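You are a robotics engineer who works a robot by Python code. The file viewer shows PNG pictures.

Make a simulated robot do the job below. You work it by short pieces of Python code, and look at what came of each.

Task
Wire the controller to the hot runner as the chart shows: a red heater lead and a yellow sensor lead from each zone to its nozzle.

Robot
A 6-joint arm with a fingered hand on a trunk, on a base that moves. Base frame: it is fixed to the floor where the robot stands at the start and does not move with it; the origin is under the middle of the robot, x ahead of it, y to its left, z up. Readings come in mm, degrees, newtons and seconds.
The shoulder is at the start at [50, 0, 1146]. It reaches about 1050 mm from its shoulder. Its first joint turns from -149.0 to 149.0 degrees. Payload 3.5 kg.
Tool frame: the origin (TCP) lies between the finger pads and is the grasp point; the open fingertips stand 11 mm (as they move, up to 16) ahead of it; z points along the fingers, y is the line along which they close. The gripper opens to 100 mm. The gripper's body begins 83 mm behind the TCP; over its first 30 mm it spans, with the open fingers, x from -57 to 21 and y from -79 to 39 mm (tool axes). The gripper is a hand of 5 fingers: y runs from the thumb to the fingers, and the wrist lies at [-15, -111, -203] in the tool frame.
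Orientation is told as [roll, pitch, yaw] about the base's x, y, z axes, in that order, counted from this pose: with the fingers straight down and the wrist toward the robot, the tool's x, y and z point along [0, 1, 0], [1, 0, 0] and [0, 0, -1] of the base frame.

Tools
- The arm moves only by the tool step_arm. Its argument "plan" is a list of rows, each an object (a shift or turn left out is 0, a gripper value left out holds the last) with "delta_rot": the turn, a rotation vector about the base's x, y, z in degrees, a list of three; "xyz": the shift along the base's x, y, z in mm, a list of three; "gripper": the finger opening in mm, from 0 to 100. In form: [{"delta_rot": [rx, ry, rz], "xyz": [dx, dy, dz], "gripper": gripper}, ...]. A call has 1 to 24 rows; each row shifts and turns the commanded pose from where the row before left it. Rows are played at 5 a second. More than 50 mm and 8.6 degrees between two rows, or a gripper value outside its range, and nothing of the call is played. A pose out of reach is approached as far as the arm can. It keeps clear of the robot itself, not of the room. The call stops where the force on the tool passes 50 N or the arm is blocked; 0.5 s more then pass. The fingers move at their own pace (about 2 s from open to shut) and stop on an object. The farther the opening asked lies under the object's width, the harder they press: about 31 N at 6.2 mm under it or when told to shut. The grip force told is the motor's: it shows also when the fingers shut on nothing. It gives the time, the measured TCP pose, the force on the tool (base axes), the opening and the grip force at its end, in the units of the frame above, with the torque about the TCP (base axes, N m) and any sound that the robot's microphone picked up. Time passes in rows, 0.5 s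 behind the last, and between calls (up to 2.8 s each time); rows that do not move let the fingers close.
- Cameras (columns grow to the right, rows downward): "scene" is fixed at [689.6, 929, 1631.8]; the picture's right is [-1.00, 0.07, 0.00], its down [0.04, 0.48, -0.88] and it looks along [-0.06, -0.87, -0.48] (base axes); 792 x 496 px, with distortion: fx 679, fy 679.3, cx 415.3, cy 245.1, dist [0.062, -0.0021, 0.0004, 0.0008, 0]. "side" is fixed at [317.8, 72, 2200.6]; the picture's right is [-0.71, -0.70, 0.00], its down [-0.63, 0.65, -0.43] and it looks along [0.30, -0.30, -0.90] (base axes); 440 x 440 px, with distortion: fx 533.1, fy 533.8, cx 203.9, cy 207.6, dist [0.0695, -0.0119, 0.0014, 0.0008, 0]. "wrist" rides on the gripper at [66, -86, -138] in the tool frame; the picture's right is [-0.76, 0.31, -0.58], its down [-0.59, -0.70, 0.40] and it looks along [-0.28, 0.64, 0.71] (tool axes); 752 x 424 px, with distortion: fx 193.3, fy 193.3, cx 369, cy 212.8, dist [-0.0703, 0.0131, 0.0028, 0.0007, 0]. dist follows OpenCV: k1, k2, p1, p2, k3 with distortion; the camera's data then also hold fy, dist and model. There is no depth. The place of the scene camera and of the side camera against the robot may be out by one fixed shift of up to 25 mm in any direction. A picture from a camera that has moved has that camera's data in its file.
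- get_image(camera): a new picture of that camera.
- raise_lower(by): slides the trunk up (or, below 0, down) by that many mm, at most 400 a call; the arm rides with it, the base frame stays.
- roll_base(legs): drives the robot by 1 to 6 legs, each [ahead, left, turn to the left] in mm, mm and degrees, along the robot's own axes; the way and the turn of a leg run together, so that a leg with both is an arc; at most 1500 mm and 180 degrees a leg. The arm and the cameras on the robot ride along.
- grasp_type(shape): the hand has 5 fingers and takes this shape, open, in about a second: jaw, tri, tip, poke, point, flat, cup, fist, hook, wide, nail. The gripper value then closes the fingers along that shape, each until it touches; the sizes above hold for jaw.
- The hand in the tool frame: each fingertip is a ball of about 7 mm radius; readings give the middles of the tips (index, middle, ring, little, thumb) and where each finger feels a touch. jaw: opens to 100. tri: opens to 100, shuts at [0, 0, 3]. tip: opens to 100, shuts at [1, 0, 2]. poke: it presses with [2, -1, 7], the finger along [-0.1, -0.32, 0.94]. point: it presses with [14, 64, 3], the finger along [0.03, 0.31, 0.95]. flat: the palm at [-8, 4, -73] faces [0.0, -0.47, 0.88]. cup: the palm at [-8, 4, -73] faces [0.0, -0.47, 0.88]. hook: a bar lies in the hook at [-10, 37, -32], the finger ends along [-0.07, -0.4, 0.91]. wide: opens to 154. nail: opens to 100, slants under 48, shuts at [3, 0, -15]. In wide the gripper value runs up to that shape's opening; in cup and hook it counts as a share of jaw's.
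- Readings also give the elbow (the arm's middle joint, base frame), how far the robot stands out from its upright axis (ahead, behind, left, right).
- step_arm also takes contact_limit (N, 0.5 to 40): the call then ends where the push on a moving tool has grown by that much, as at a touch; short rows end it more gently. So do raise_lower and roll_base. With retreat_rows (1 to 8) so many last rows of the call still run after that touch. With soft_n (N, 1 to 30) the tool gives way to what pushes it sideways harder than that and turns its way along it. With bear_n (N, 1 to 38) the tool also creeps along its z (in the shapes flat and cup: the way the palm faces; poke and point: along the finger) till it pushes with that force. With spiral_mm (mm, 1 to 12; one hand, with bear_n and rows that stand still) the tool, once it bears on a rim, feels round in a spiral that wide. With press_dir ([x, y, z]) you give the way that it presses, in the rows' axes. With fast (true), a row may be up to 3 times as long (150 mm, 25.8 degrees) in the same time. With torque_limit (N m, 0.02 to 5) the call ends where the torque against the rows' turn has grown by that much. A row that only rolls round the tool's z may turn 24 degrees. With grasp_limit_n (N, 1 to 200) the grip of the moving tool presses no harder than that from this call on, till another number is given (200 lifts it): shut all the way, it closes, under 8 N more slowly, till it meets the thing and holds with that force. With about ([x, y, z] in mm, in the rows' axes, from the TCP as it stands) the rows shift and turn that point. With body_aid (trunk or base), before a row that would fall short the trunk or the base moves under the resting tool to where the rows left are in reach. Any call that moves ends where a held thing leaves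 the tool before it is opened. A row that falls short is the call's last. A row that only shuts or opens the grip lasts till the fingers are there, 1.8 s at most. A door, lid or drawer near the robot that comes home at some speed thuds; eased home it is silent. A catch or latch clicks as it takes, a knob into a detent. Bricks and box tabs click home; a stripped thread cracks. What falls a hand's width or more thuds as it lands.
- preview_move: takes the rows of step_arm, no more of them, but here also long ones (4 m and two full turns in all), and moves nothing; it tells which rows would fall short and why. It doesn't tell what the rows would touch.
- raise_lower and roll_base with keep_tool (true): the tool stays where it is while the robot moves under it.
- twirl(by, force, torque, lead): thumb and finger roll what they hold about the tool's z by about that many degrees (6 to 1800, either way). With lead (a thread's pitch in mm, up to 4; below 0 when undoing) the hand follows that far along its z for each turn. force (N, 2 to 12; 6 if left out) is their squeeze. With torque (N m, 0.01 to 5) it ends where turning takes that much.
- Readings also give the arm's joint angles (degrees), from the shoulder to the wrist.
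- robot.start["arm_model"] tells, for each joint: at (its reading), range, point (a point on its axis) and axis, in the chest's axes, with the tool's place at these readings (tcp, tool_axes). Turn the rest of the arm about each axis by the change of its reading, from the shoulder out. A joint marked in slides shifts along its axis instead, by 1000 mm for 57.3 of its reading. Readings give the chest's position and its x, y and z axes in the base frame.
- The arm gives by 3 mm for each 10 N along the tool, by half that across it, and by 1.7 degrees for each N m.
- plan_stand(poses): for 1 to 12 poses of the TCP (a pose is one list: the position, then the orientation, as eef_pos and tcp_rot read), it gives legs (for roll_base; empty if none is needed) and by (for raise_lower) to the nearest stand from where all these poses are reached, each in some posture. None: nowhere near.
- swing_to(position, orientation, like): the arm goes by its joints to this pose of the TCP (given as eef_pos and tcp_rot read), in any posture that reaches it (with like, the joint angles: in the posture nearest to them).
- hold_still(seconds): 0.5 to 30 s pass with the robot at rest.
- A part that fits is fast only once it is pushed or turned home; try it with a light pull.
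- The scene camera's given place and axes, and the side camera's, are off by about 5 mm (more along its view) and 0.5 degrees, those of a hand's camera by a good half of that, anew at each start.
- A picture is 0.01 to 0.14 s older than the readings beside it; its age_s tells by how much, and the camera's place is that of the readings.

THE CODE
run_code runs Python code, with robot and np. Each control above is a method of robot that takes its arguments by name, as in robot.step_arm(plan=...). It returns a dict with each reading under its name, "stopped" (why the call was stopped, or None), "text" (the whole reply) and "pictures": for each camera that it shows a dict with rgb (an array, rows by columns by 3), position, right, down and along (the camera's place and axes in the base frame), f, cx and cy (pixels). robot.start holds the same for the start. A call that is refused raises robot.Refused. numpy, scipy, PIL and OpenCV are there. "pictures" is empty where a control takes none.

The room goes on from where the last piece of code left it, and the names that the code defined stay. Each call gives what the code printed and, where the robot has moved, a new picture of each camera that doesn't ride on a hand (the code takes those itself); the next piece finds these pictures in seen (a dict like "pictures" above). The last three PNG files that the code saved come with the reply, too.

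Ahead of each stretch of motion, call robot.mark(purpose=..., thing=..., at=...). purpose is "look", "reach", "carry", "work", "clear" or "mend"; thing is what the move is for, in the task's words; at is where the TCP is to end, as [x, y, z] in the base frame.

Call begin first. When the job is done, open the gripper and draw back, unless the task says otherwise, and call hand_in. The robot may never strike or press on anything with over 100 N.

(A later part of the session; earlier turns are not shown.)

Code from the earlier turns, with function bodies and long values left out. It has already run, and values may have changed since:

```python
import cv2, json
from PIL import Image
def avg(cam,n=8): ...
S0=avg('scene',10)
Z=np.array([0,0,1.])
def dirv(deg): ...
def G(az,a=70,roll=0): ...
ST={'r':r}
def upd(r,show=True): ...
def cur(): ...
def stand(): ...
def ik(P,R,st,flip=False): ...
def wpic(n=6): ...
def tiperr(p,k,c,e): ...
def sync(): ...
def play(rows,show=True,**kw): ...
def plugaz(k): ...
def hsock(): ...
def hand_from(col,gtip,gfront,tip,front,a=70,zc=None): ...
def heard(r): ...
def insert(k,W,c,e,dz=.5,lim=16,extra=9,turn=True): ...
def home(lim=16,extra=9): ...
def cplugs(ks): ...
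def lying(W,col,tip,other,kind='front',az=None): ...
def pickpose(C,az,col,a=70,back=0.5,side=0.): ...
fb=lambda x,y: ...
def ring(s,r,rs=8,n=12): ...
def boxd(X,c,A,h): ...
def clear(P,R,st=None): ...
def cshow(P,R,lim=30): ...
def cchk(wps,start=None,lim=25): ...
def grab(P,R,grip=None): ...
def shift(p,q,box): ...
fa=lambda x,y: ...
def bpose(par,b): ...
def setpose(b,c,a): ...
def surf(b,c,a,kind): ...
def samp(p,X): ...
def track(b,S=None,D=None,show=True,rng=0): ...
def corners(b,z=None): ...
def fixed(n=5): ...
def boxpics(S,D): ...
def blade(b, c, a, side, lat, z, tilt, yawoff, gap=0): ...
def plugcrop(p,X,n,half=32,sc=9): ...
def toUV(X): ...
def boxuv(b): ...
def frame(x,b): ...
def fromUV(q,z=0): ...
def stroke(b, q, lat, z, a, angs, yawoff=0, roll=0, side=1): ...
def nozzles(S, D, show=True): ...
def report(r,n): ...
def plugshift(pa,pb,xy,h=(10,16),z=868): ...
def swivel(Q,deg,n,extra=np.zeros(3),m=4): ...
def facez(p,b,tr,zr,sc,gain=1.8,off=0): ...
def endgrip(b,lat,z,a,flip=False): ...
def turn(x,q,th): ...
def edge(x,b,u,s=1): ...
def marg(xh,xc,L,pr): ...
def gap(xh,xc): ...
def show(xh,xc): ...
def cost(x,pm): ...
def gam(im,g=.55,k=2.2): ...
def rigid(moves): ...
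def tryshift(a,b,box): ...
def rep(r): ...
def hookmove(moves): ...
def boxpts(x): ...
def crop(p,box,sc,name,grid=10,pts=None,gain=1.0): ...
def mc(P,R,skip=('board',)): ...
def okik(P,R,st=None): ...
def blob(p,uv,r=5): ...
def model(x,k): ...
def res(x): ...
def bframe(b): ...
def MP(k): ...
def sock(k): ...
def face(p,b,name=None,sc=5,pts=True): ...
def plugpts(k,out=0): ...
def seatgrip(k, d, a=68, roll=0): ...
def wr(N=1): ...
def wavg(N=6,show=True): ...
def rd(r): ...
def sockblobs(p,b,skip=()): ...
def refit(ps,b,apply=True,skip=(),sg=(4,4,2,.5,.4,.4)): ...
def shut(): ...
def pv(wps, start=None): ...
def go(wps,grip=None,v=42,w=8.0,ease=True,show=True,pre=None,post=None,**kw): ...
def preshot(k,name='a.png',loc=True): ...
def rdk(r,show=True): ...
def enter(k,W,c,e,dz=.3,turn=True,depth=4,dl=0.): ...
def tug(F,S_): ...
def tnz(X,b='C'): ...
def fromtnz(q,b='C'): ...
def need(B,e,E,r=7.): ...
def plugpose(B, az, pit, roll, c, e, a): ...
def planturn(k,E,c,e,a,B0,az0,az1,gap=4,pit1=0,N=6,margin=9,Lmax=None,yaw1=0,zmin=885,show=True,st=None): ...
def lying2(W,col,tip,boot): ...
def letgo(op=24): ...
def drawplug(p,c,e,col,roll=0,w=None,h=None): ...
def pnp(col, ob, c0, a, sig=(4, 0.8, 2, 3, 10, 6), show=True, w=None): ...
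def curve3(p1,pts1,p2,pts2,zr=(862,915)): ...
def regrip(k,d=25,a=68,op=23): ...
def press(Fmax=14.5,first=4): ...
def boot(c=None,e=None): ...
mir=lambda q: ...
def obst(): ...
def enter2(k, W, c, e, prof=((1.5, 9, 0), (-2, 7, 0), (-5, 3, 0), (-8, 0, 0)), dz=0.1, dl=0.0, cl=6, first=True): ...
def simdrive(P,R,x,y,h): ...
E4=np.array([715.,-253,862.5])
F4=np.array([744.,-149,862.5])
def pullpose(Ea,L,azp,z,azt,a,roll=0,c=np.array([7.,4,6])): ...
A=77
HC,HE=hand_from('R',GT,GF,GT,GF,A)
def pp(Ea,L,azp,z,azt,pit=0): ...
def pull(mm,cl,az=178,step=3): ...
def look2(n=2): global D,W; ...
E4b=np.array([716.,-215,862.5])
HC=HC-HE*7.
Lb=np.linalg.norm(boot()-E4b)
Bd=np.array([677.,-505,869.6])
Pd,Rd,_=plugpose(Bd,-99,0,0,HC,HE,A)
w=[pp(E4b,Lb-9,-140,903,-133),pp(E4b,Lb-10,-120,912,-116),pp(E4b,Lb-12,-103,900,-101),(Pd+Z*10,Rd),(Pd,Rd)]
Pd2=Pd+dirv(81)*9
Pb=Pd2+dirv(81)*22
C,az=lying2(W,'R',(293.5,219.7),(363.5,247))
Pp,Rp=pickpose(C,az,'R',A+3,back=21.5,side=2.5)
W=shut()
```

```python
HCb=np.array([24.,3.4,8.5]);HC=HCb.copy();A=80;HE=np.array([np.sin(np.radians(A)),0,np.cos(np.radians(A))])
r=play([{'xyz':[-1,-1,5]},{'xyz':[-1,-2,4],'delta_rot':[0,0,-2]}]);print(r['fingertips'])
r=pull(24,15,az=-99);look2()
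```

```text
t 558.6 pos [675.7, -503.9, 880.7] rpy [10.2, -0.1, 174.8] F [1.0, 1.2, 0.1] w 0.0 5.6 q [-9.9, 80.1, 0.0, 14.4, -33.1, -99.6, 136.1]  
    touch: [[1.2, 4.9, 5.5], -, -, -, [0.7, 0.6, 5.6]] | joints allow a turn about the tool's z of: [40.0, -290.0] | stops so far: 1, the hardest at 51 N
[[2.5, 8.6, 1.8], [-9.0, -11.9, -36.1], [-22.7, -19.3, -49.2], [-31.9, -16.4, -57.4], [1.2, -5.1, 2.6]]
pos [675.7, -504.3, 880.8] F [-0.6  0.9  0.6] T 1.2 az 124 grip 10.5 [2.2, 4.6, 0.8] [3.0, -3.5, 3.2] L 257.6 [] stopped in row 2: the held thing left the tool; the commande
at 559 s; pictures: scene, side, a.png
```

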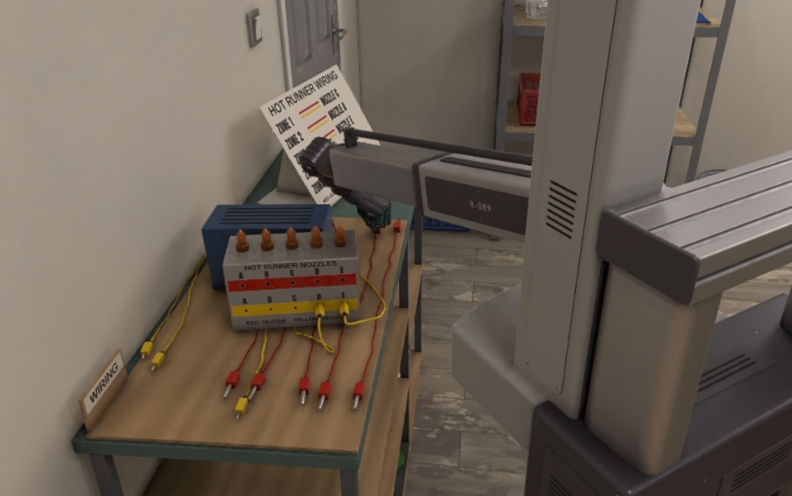

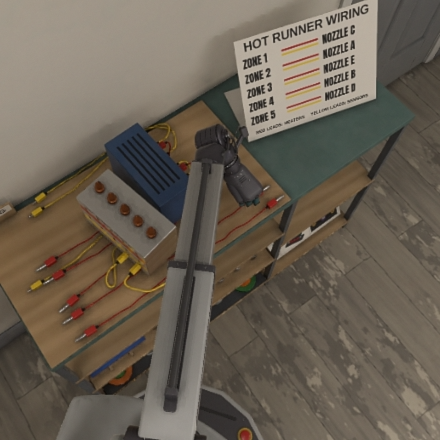

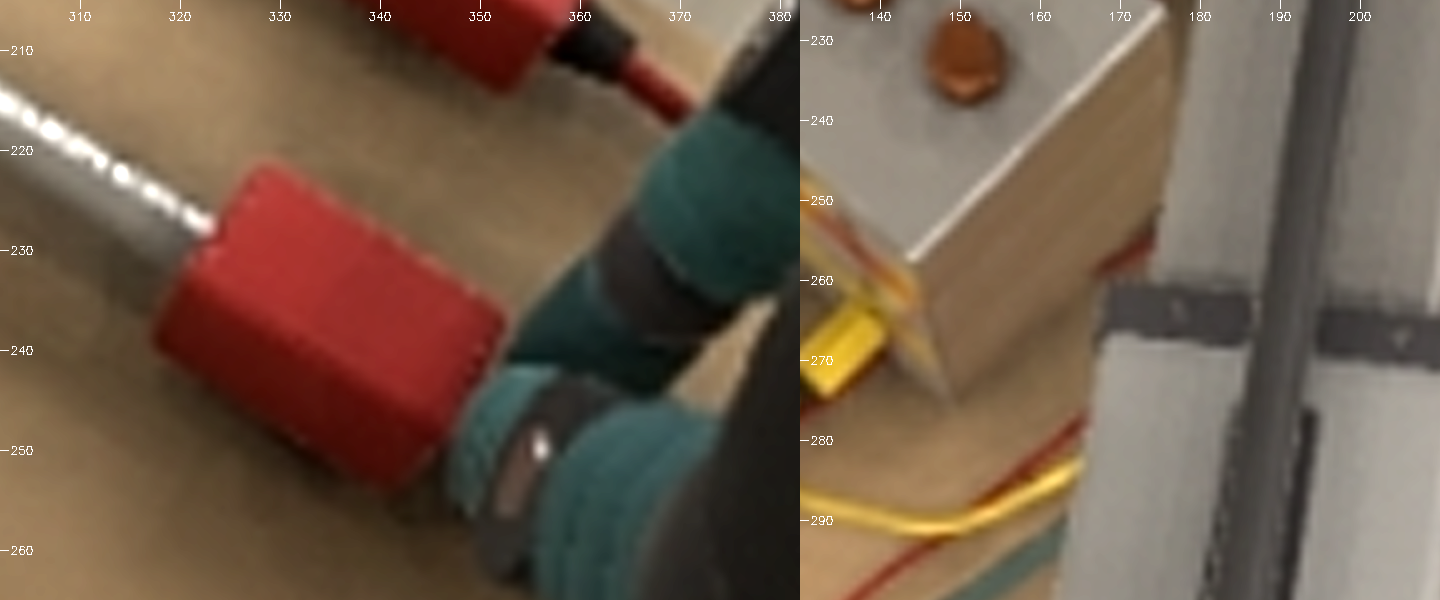

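```python
r=play([{'xyz':[0,3,16]},{'xyz':[0,3,14]}],show=False)
r=upd(robot.grasp_type(shape='nail'));print(r['fingertips']);sync()
r=play([{'gripper':18},{}]);print(r['fingertips'])
W=wpic();S,D=fixed(8)
Image.fromarray(np.hstack([crop(W,(285,170,425,290),7,None,grid=10,gain=1.5),crop(S,(345,180,405,264),10,None,grid=10,gain=1.7)])).save('a.png')
```

```text
t 561.1 pos [675.8, -498.5, 912.1] rpy [10.3, -0.1, 174.8] F [-0.9, -0.7, -0.3] w 99.3 0.0 q [-10.1, 82.4, 0.0, 13.9, -33.2, -101.6, 135.1]  
    stops so far: 1, the hardest at 51 N
[[-0.5, 53.6, 0.5], [-9.1, -11.9, -32.0], [-24.3, -18.0, -42.3], [-32.8, -16.7, -51.5], [0.4, -50.9, 5.1]]
t 563.8 pos [675.8, -498.5, 912.1] rpy [10.3, -0.1, 174.8] F [0.0, -0.6, -0.1] w 18.1 0.1 q [-10.1, 82.4, 0.0, 13.9, -33.2, -101.6, 135.1]  
    mean force: [0.1, 0.06, 0.09] | joints allow a turn about the tool's z of: [40.0, -300.0] | stops so far: 1, the hardest at 51 N
[[2.8, 16.9, -15.0], [-9.1, -11.9, -32.0], [-24.2, -15.6, -40.8], [-32.8, -15.3, -48.6], [1.9, -16.3, -15.3]]
at 564 s; pictures: scene, side, a.png
```

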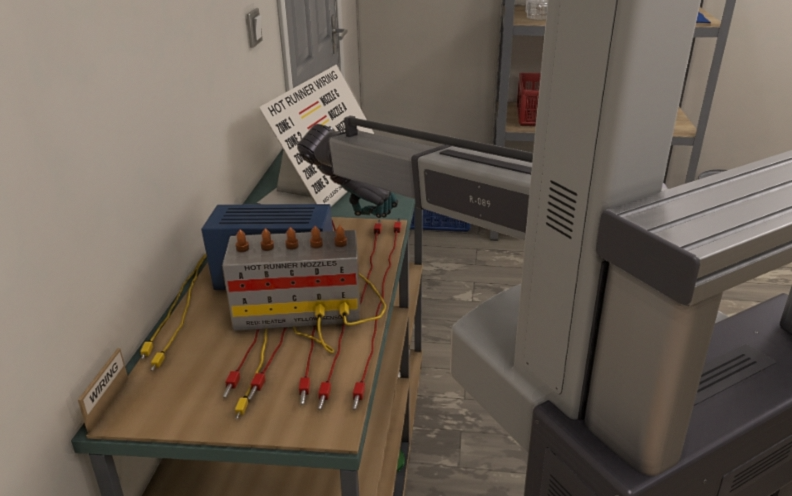

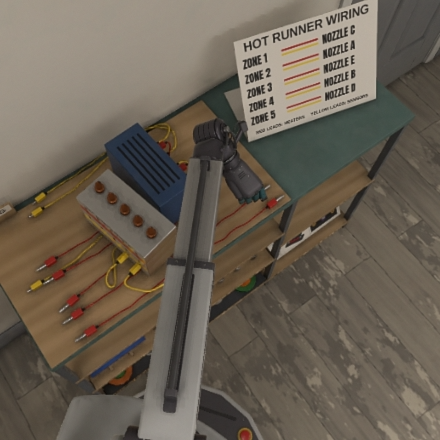

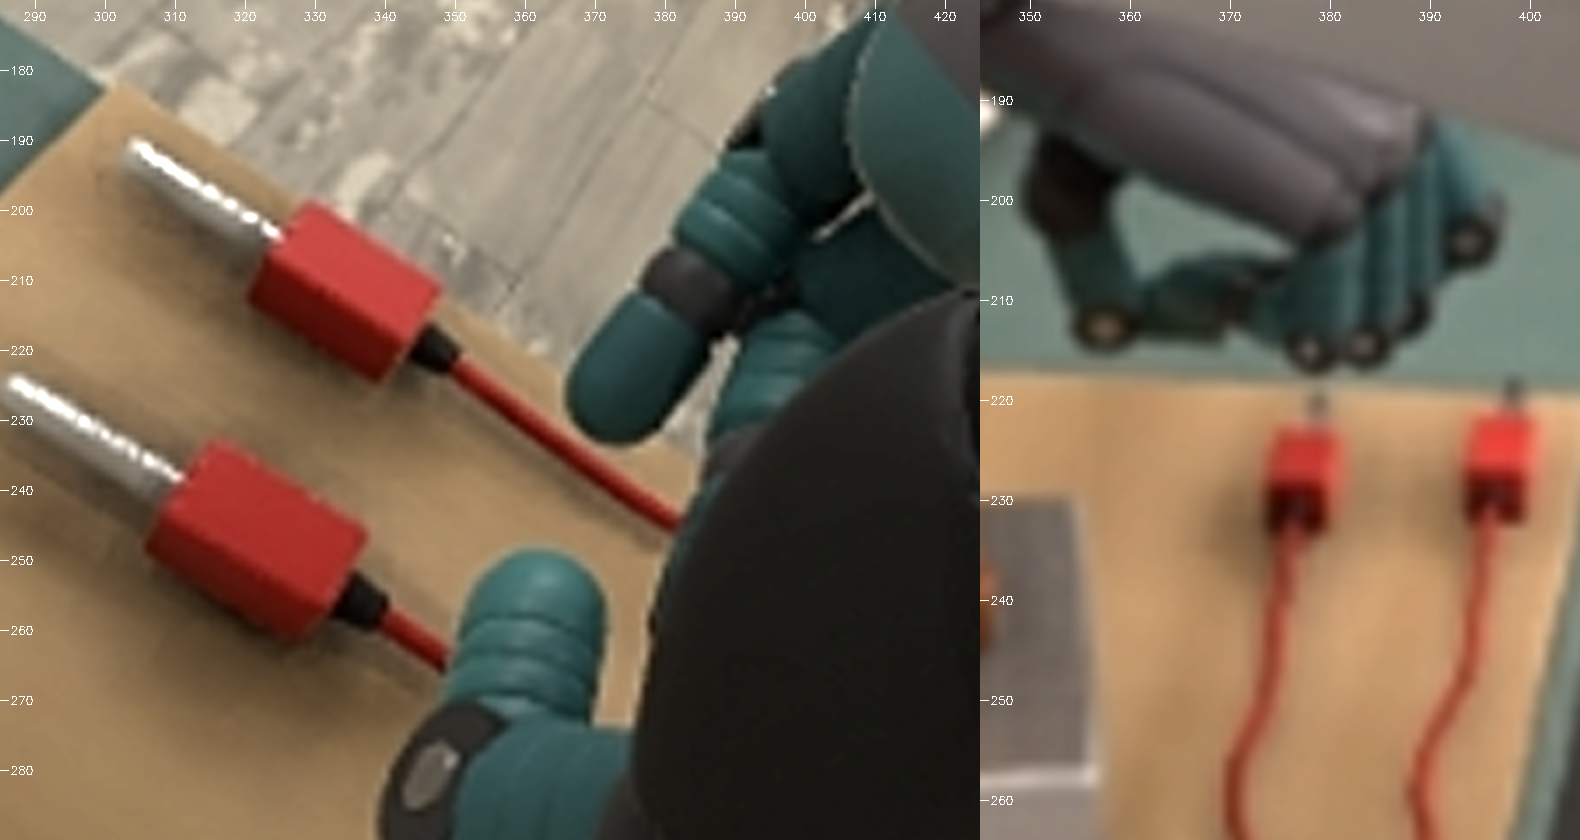

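```python
C,az=lying2(W,'R',(286,223.8),(340,257))
Rp=G(az,90);Bq=C-dirv(az)*23.0;Pp=Bq-Rp@np.array([2.3,1.0,0]);Pp[2]=852.5;print(Pp)
r=go([(Pp+Z*22,Rp),(Pp+Z*9,Rp)],v=20,show=False)
r=go([(Pp-Z*2,Rp)],v=2.5,ease=False,contact_limit=3);print(r['fingertips'])
W=wpic(4);Image.fromarray(crop(W,(290,180,410,280),10,None,grid=10,gain=1.5)).save('a.png')
```

```text
plug [ 669.8 -527.8  868.5] az -97.9 len 65.3 boot [-199.  144.  868.]
[ 674.3 -502.9  852.5]
t 566.6 pos [674.1, -502.5, 853.0] rpy [0.1, 0.1, 172.1] F [-0.6, 0.7, 3.1] w 18.1 0.1 q [-7.7, 78.8, 0.0, 16.2, -26.9, -104.4, 132.3] STOP: stopped in row 5: the force on the tool changed by as much as was asked; the commanded pose now lies on the row's line, as far along as the tool got
    touch: [[6.1, 15.5, -6.5], -, -, -, -] | joints allow a turn about the tool's z of: [40.0, -290.0] | stops so far: 1, the hardest at 51 N | stopped in row 5: the force on the tool changed by as much as was asked; the commanded pose now lies on the row's line, as far along as the tool got
[[2.9, 15.7, -14.8], [-9.1, -11.9, -32.0], [-23.7, -16.9, -41.1], [-32.8, -15.3, -48.6], [1.9, -16.3, -15.3]]
at 567 s; pictures: scene, side, a.png
```

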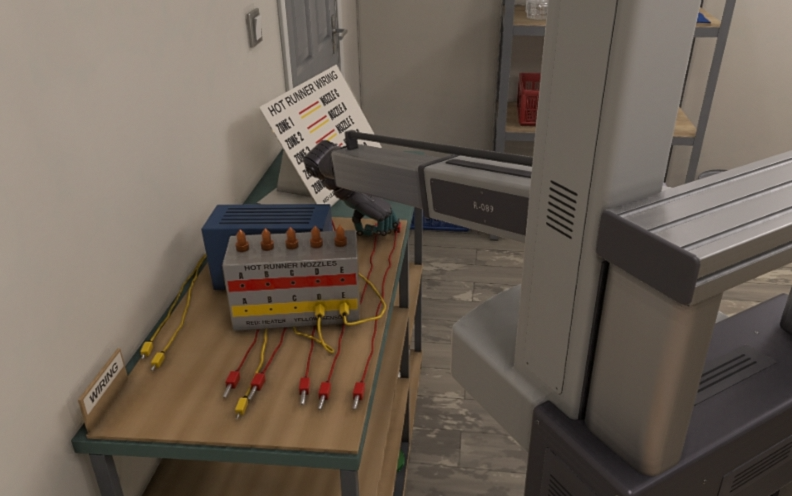

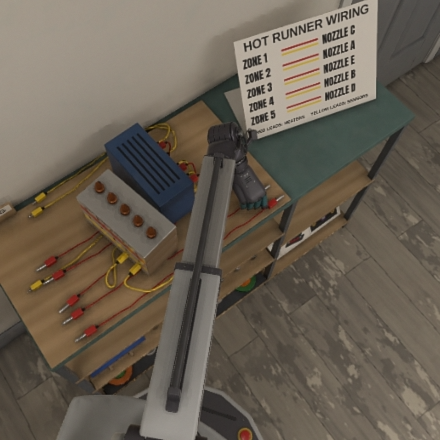

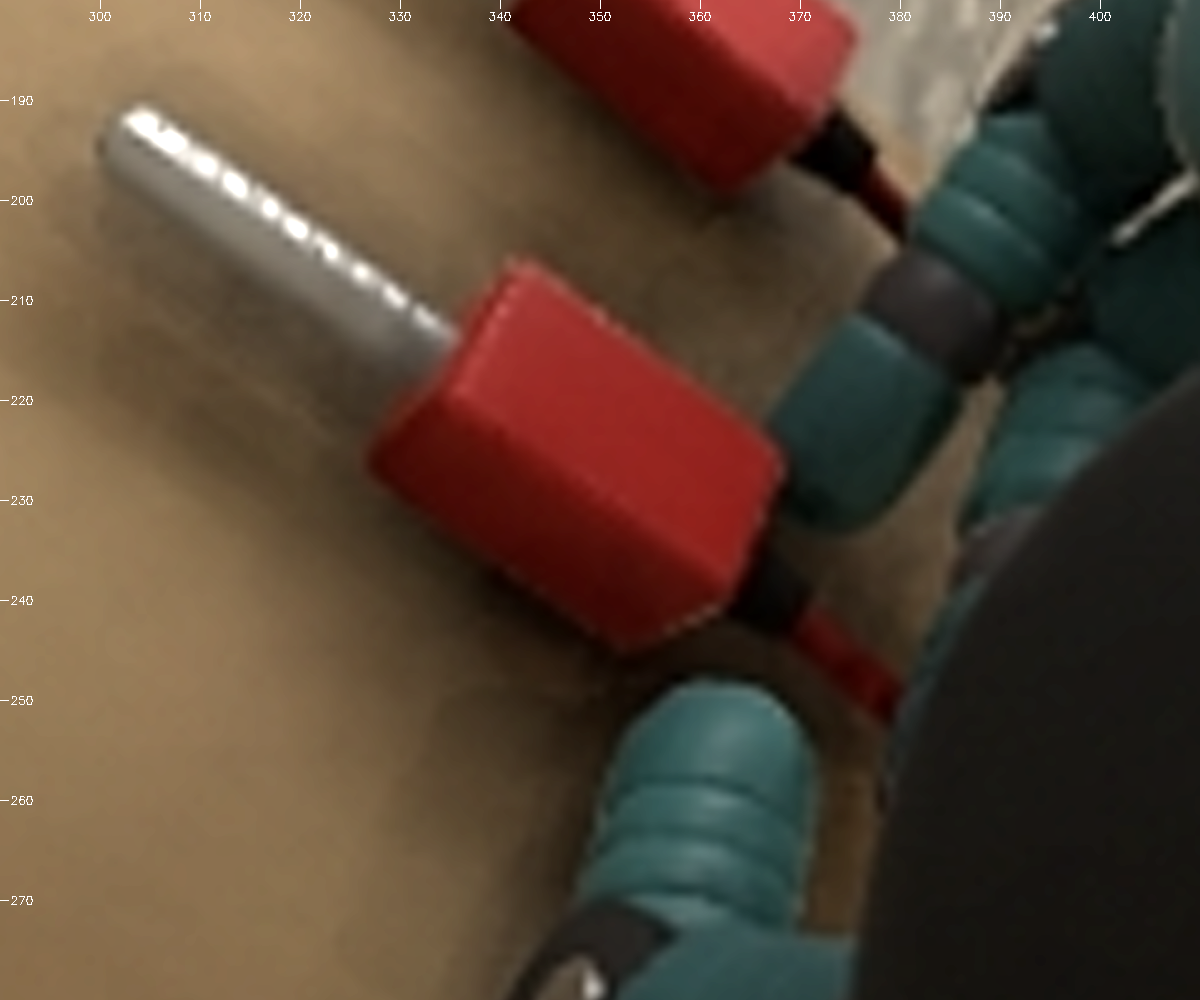

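```python
C,az=lying2(W,'R',(300,193.5),(369.5,241.5));P,R=cur();print(R.T@(C-P))
sh=(R.T@(C-P))[0]-2.4-23.0;print('shift',sh)
rows=([{'xyz':(dirv(az)*sh+Z*.5).tolist()}] if sh<-1 else [])+[{'gripper':0},{},{},{}]
r=upd(robot.step_arm(plan=rows,bear_n=3));sync();print(r['fingertips'])
W=wpic(4);Image.fromarray(crop(W,(290,180,410,280),10,None,grid=10,gain=1.5)).save('a.png')
```

```text
plug [ 671.6 -526.1  868.5] az -96.2 len 66.5 boot [-198.  141.  868.]
[ 23.8  -0.8 -15.4]
shift -1.6064992091260883
t 569.4 pos [674.4, -500.4, 850.3] rpy [0.1, 0.2, 172.1] F [-1.5, 2.6, -0.4] w 0.0 31.0 q [-7.8, 78.6, 0.0, 16.1, -26.8, -104.1, 132.6]  
    mean force: [-0.2, 2.18, 1.42] | joints allow a turn about the tool's z of: [40.0, -290.0] | stops so far: 1, the hardest at 51 N
[[4.4, 2.0, -18.3], [-8.7, -14.9, -49.3], [-22.6, -20.6, -54.3], [-33.3, -17.3, -62.6], [2.2, -4.4, -17.6]]
at 569 s; pictures: scene, side, a.png
```

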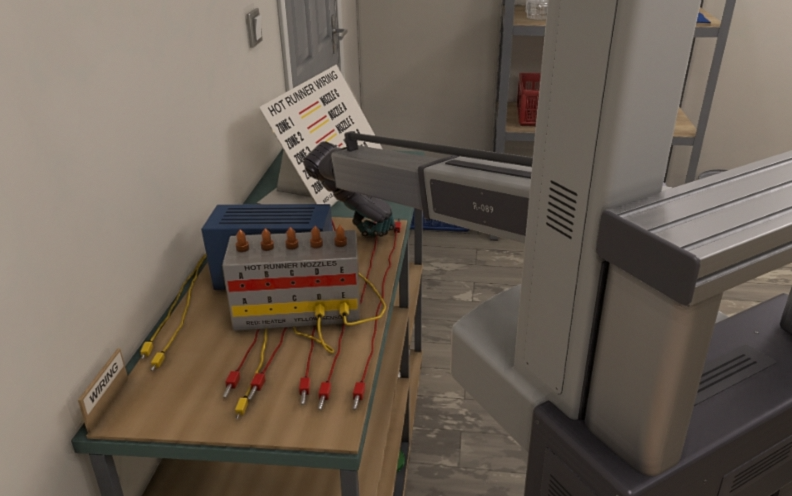

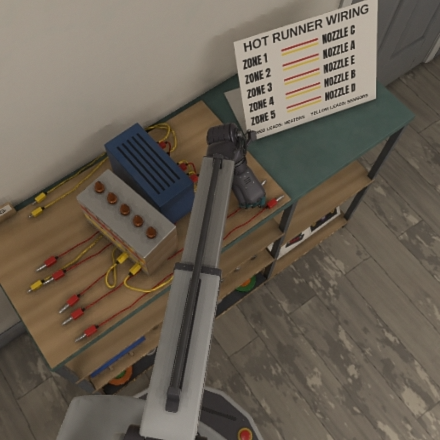

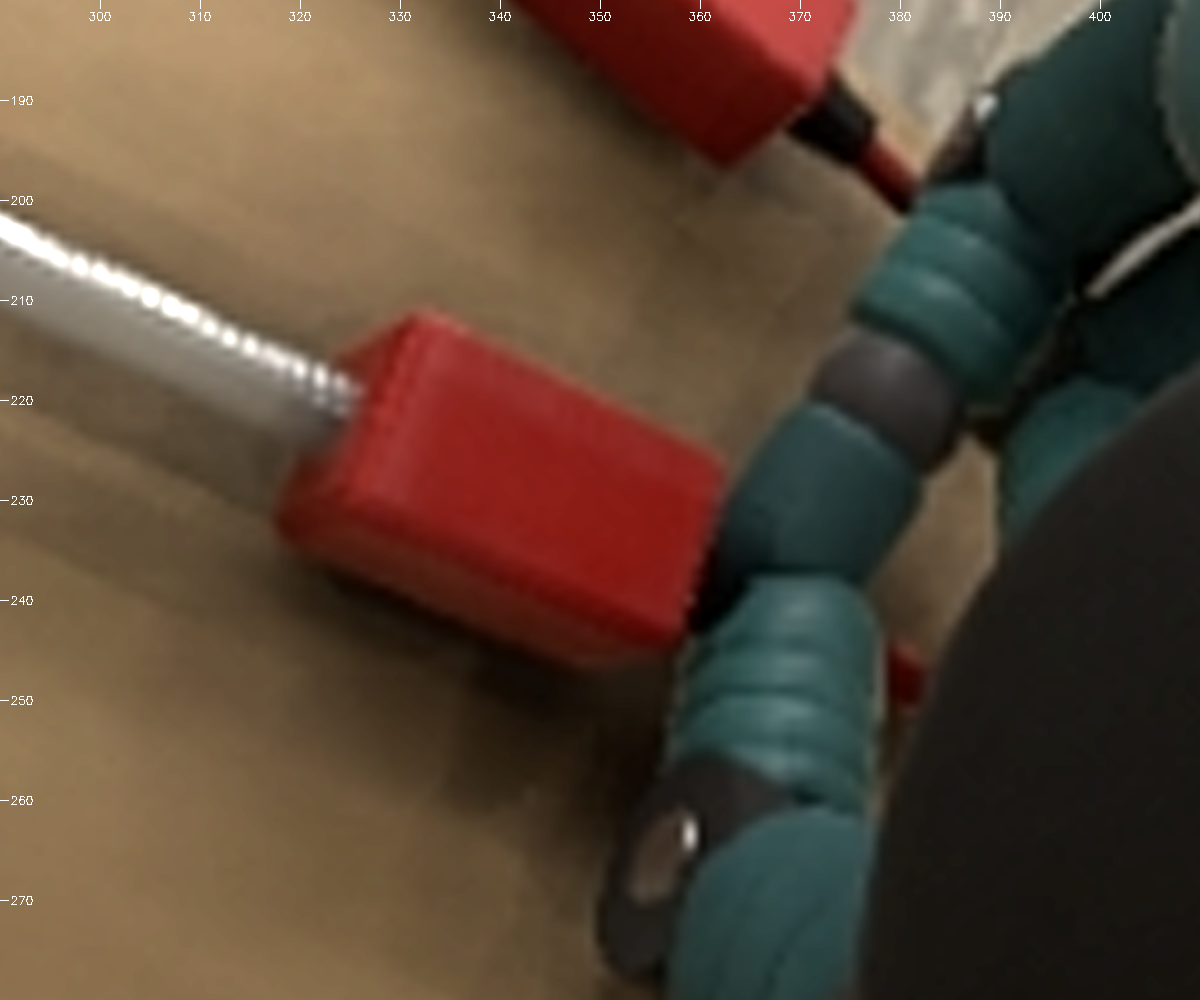

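```python
r=play([{'xyz':[0,0,6]},{'xyz':[0,0,6]}]);print(r['fingertips'])
W=wpic(4);Image.fromarray(crop(W,(280,180,410,290),9,None,grid=10,gain=1.5)).save('a.png')
```

```text
t 570.3 pos [673.6, -499.8, 861.4] rpy [0.1, 0.1, 172.1] F [0.6, 2.4, -0.1] w 0.0 31.3 q [-7.8, 79.4, 0.0, 16.0, -26.9, -104.9, 132.2]  
    joints allow a turn about the tool's z of: [30.0, -280.0] | stops so far: 1, the hardest at 51 N
[[4.4, 2.0, -18.3], [-8.7, -14.9, -49.3], [-22.6, -20.6, -54.3], [-33.3, -17.3, -62.6], [2.2, -4.4, -17.6]]
at 570 s; pictures: scene, side, a.png
```

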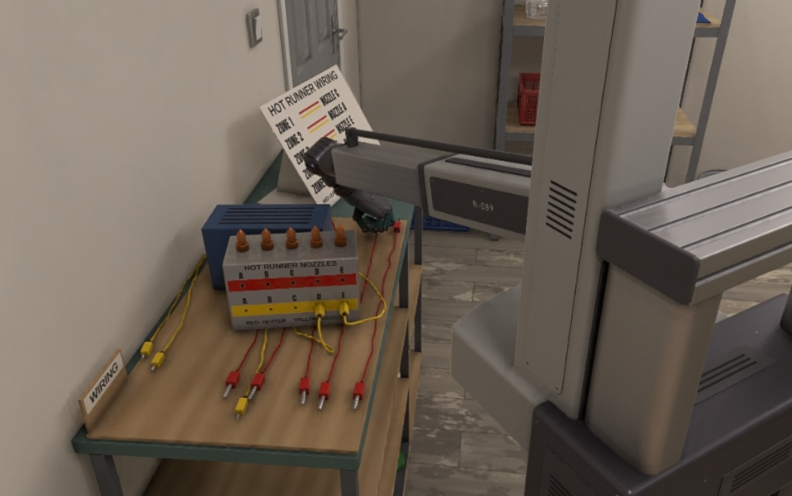

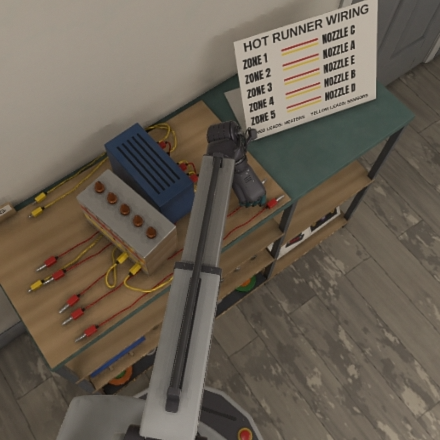

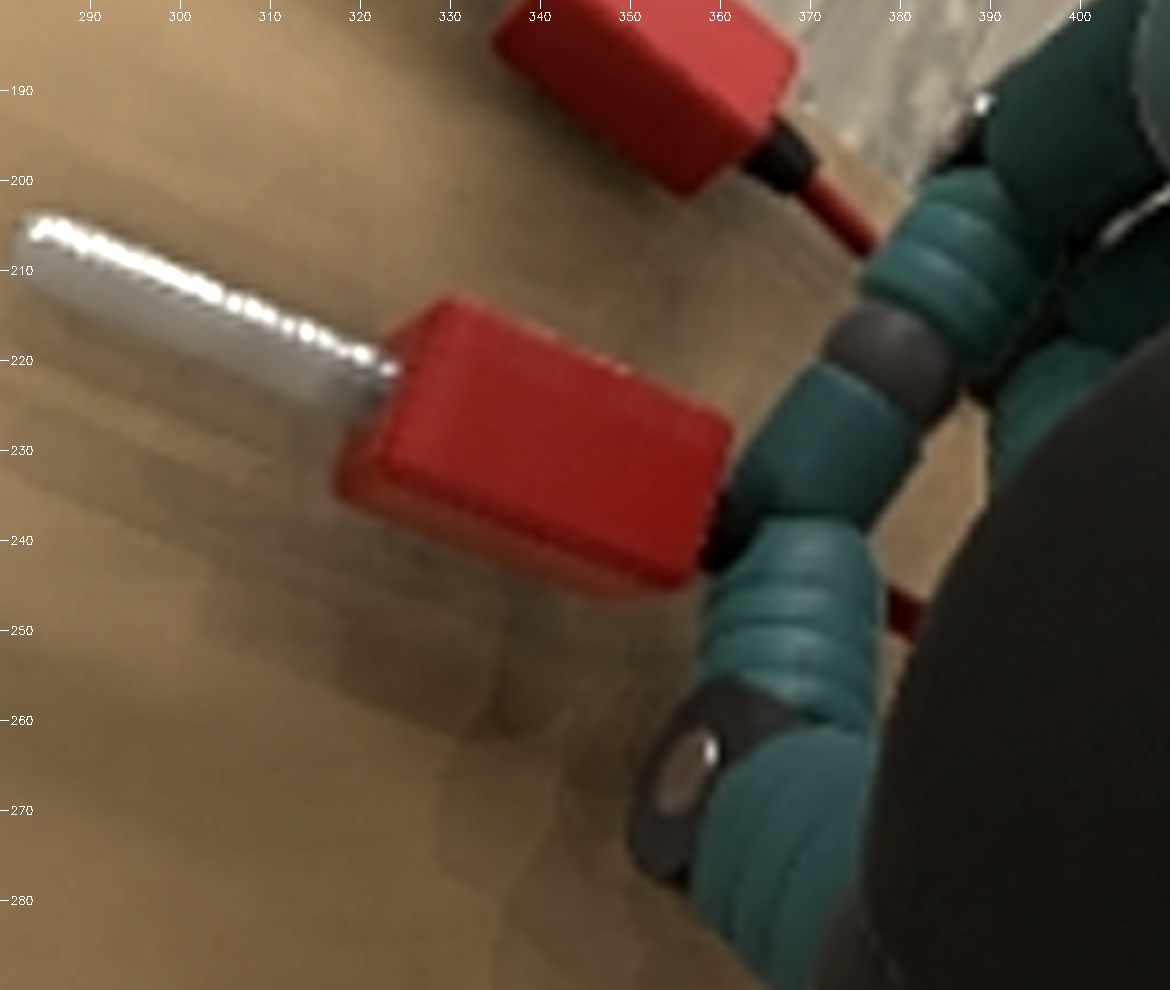

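```python
def look2(n=2):
    global W,D
    W=wpic(n);D=avg('side',n);D['cam']='side'
    Image.fromarray(np.hstack([crop(W,(280,190,400,280),7,None,grid=10,gain=1.5),crop(D,(130,225,210,304),8,None,grid=10,gain=1.4)[:630]])).save('a.png')
HC=np.array([27.,-1.5,-16.]);HE=np.array([1.,0,0]);A=90
r=pull(18,14,az=-99);look2()
```

```text
pos [671.0, -512.6, 862.7] F [-0.4  5.  -1.5] T 5.2 az 95 grip 31.1 [4.2, 3.9, -16.0] [-1.1, -5.0, -14.7] L 268.2 [] stopped in row 6: the force on the tool changed by as much a
at 572 s; pictures: scene, side, a.png
```

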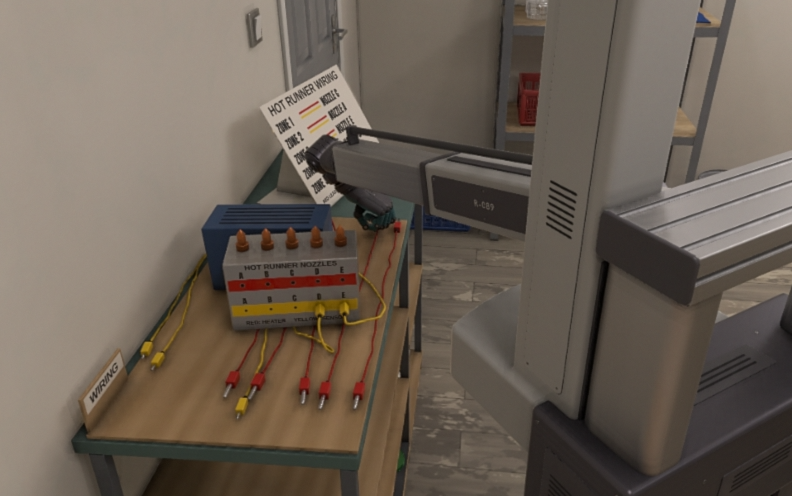

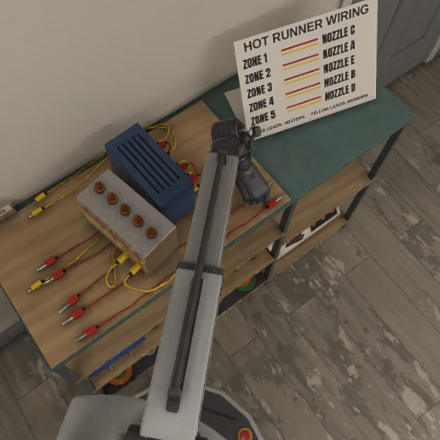

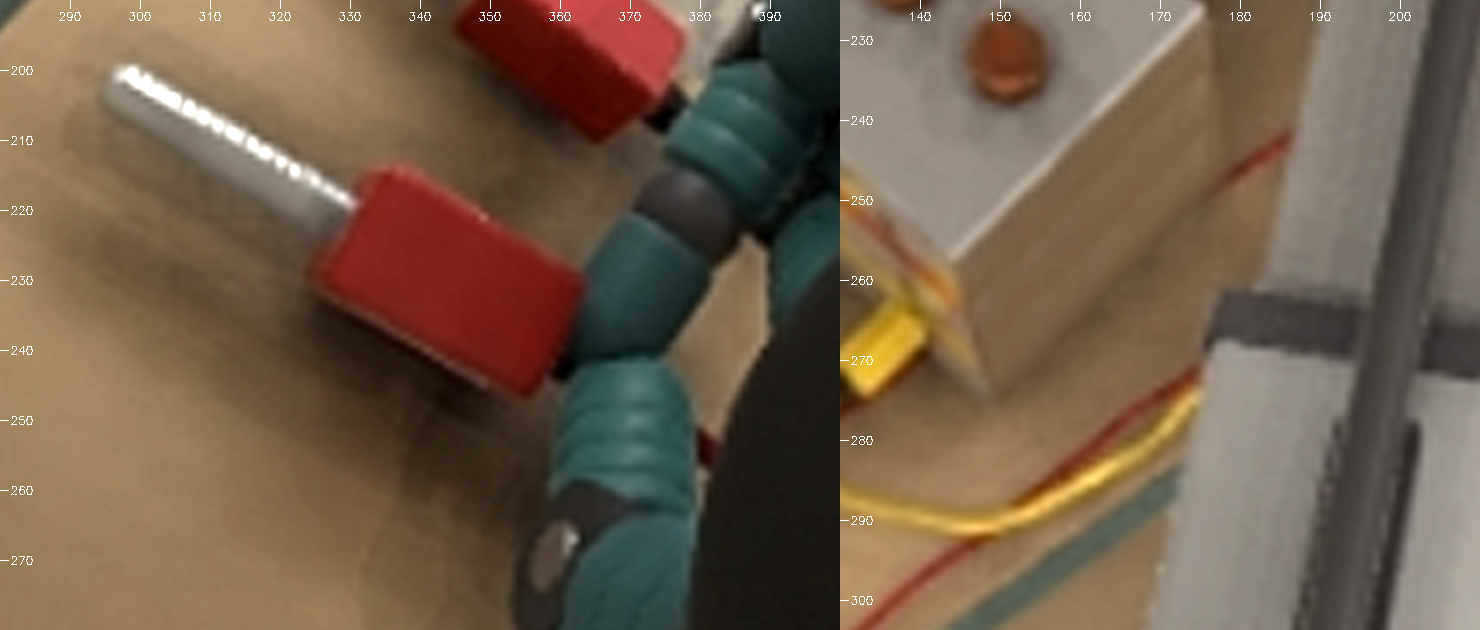

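```python
Sprev=S;S,D=fixed(4)
def shift(a,b,box):
    f=lambda p:np.log(p['rgb'][box[1]:box[3],box[0]:box[2]].astype(np.float32).mean(2)+10)
    A_,B_=f(a),f(b);win=cv2.createHanningWindow(A_.shape[::-1],cv2.CV_32F);(dx,dy),c=cv2.phaseCorrelate(A_-A_.mean(),B_-B_.mean(),win);return round(dx,1),round(dy,1),round(c,2)
for nm,box in dict(corner=(325,430,385,490),sign=(70,345,140,440),left=(65,420,125,480),HR=(225,255,355,300),switch=(235,0,275,55),plugs=(220,365,375,420),far=(385,140,435,200)).items(): print(nm,'vs start',shift(S0,S,box),'vs prev',shift(Sprev,S,box))
Image.fromarray(np.hstack([crop(Sprev,(280,280,440,496),4.4,None,grid=20,gain=1.4),crop(S,(280,280,440,496),4.4,None,grid=20,gain=1.4)])).save('a.png')
print(ST['r']['text'])
```

```text
corner vs start (1.0, 1.5, 0.33) vs prev (0.2, 0.0, 0.98)
sign vs start (-0.3, 3.1, 0.45) vs prev (-0.0, 0.1, 0.96)
left vs start (-0.2, 0.0, 0.48) vs prev (0.0, 0.0, 1.01)
HR vs start (3.3, -2.7, 0.71) vs prev (0.5, 0.4, 0.96)
switch vs start (-0.0, 0.0, 0.99) vs prev (0.0, -0.0, 0.99)
plugs vs start (30.1, 3.7, 0.32) vs prev (0.1, 0.1, 0.92)
far vs start (0.3, -18.7, 0.13) vs prev (7.5, 7.0, 0.71)
t: 572.3
eef_pos: [671.0, -512.6, 862.7]
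tcp_rot: [0.1, 0.1, 172.0]
force: [-0.4, 5.0, -1.5]
moment: [-0.05, 0.02, 0.02]
grip_width: 0.0
grasp_force: 31.1
shape: nail
fingertips: [[4.2, 3.9, -16.0], [-8.7, -14.9, -49.3], [-22.6, -20.6, -54.3], [-33.3, -17.3, -62.6], [-1.1, -5.0, -14.7]]
touch: [[6.0, 2.7, -10.1], -, -, -, [2.9, -1.7, -9.0]]
joint angles: [-7.1, 79.6, 0.0, 16.5, -27.2, -104.7, 131.5]
elbow: [728.0, -435.9, 1084.3]
joints allow a turn about the tool's z of: [30.0, -270.0]
trunk travel left (down, up): [-699.0, 11.0]
robot x, y, heading: [331.4, 148.6, -62.2]
stands out: [880.0, 342.0, 310.0, 310.0]
chest position: [331.7, 153.3, 1204.5]
chest axes: [[0.4614, -0.8872, 0.0006], [0.8872, 0.4614, -0.0011], [0.0007, 0.0011, 1.0]]
stops so far: 1, the hardest at 51 N
stopped in row 6: the force on the tool changed by as much as was asked; the commanded pose now lies on the row's line, as far along as the tool got
at 572 s; pictures: a.png
```

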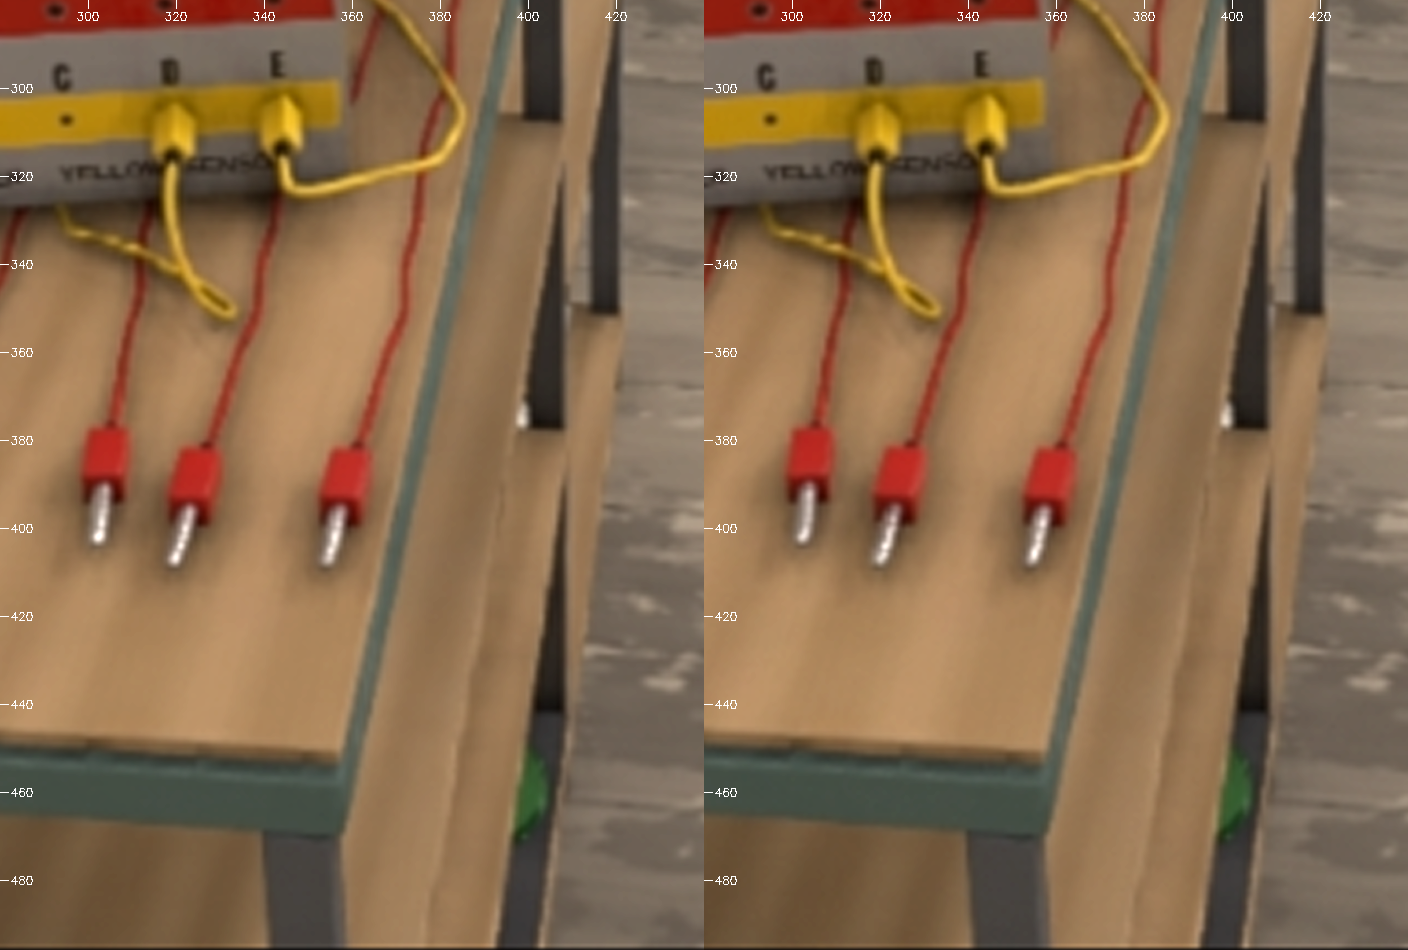

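```python
CG=np.array([2.,-1,-9])
def gp(Ea,L,azp,z,azt,a=90,roll=0):
    B=Ea+dirv(azp)*np.sqrt(L**2-(z-Ea[2])**2);B[2]=z;R_=G(azt,a,roll);return B-R_@CG,R_
def grip_pt():
    P,R=cur();return P+R@CG
print(np.linalg.norm(grip_pt()-E4))
for azp,azt,a_,ro in ((-155,-148,90,8),(-160,-152,92,10),(-160,-155,95,14),(-165,-158,98,16)):
    print(azp,azt,a_,ro,ik(*gp(E4,262,azp,890,azt,a_,ro),stand()).round(),ik(*gp(F4,370,azp+8,892,azt+2,a_,ro),stand()).round(),gp(F4,370,azp+8,892,azt+2,a_,ro)[0].round())
```

```text
265.4197990673012
-155 -148 90 8 [   8.   79.  571.   -7. -108.  167.] [  12.   79.  544.   -9. -106.  161.] [ 436. -349.  883.]
-160 -152 92 10 [  10.   79.  545.   -3. -106.  168.] [  15.   78.  511.   -6. -105.  162.] [ 421. -321.  883.]
-160 -155 95 14 [  12.   79.  532.    0. -103.  168.] [  17.   79.  500.   -2. -102.  161.] [ 421. -322.  883.]
-165 -158 98 16 [  13.   79.  504.    4. -101.  168.] [  20.   78.  466.    0. -100.  160.] [ 408. -293.  883.]
at 572 s; pictures: none, as the robot has not moved
```

```python
w=[gp(E4,256,-104,900,-102,88,0),gp(E4,256,-120,912,-116,86,3),gp(E4,256,-140,905,-134,87,7),gp(E4,256,-158,884,-149,90,10)]
assert cchk(w)
robot.mark(purpose='work',thing='draw the red heater lead out from under the hot runner',at=[421,-321,880])
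r=go(w);print(r['fingertips'])
r=pull(44,17,az=176,step=4);print(r['joint angles']);look2()
```

```text
rows 8 ok min [  -7.2   78.5  552.1  -27.2 -108.6  131.6] max [   8.2   82.1  766.6   -5.5 -104.8  168. ]
clearance {'board': (7, 'thumb', 0)}
t 574.3 pos [481.1, -347.5, 873.8] rpy [-0.3, 10.0, 120.9] F [0.7, -0.4, 0.3] w 0.0 30.9 q [8.5, 78.5, 0.0, 4.3, -5.3, -105.0, 167.7]  
    touch: [[4.5, 2.4, -10.0], -, -, -, [3.1, -1.9, -8.5]] | joints allow a turn about the tool's z of: [0.0, -50.0] | stops so far: 1, the hardest at 51 N
[[4.2, 3.9, -16.0], [-8.7, -14.9, -49.3], [-22.6, -20.6, -54.3], [-33.3, -17.3, -62.6], [-3.0, -6.4, -14.8]]
pos [439.3, -344.7, 873.5] F [11.8  6.6 -0.8] T 13.5 az 29 grip 31.7 [4.2, 3.9, -16.0] [-3.0, -6.4, -14.8] L 296.6 [] 
[12.7, 78.1, 0.0, 3.4, -7.2, -104.3, 163.4]
at 577 s; pictures: scene, side, a.png
```

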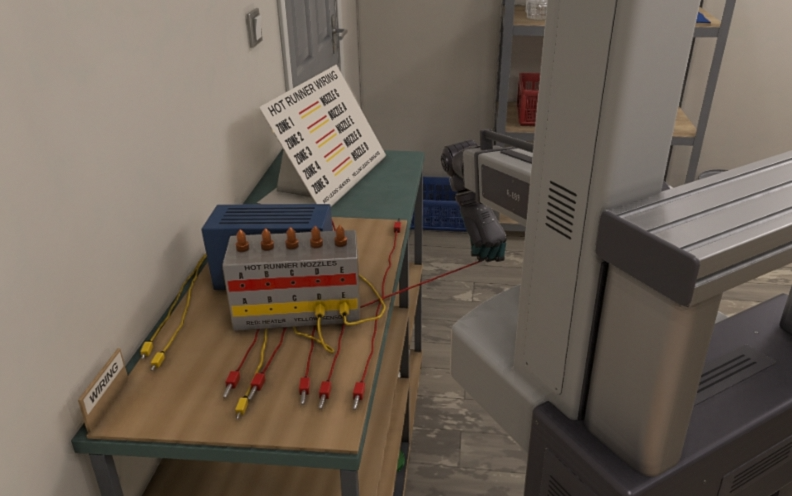

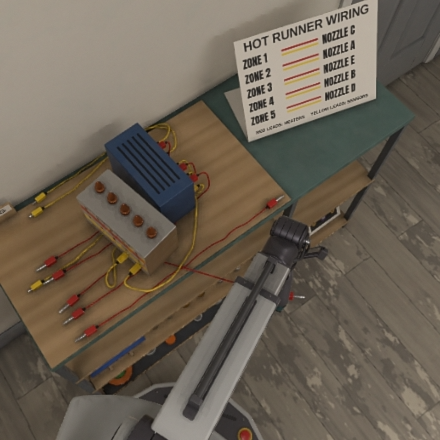

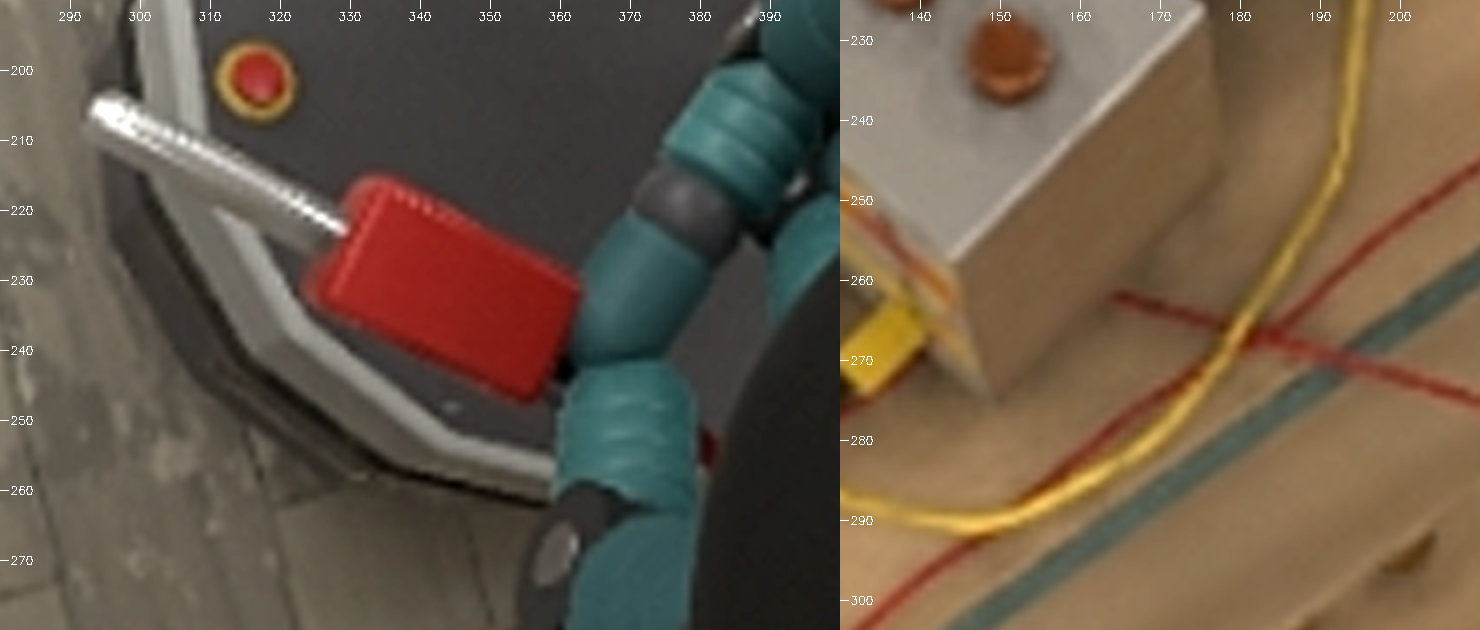

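```python
r=pull(36,8,az=148,step=4);print(r['joint angles']);look2()
```

```text
pos [410.6, -324.4, 873.0] F [12.3  5.2 -1.7] T 13.5 az 23 grip 30.4 [4.2, 3.9, -16.0] [-3.0, -6.4, -14.8] L 318.6 [] 
[15.4, 77.5, 0.0, 2.0, -8.4, -103.3, 160.7]
at 579 s; pictures: scene, side, a.png
```

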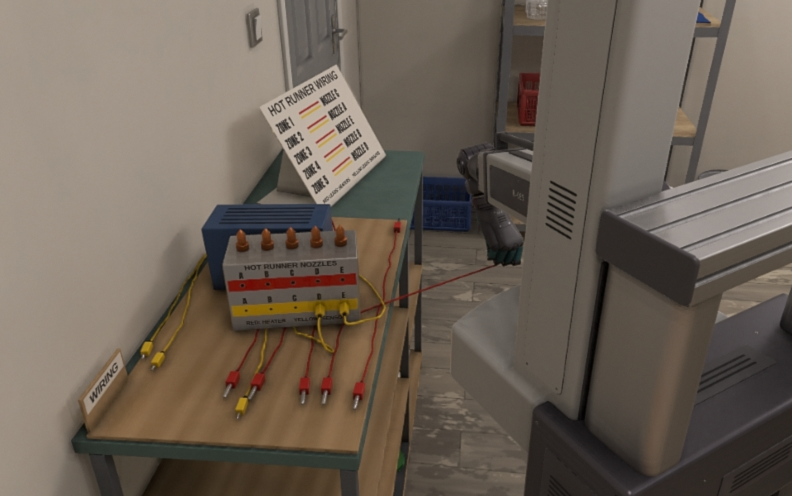

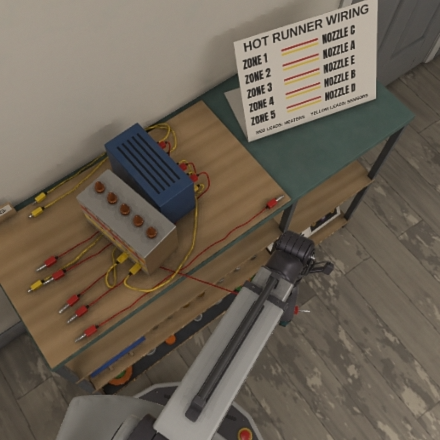

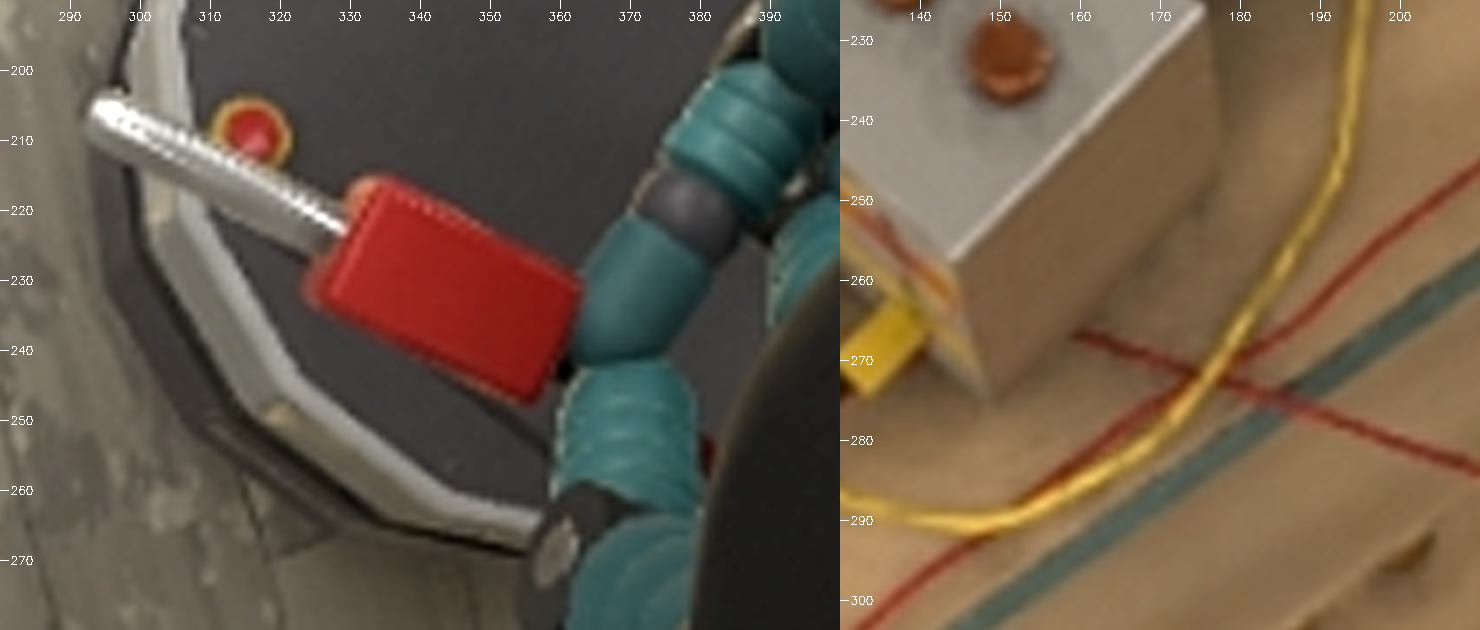

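```python
print(ik(*cur(),stand()))
r=pull(32,8,az=172,step=4);print(r['joint angles']);look2()
```

```text
[  15.2   77.5  512.2   -8.3 -103.3  160.9]
pos [378.2, -320.4, 872.5] F [ 9.9  4.5 -0.7] T 10.9 az 24 grip 31.3 [4.2, 3.9, -16.0] [-3.0, -6.4, -14.8] L 349.2 [] 
[18.9, 77.3, 0.0, 1.4, -9.9, -102.5, 157.3]
at 581 s; pictures: scene, side, a.png
```

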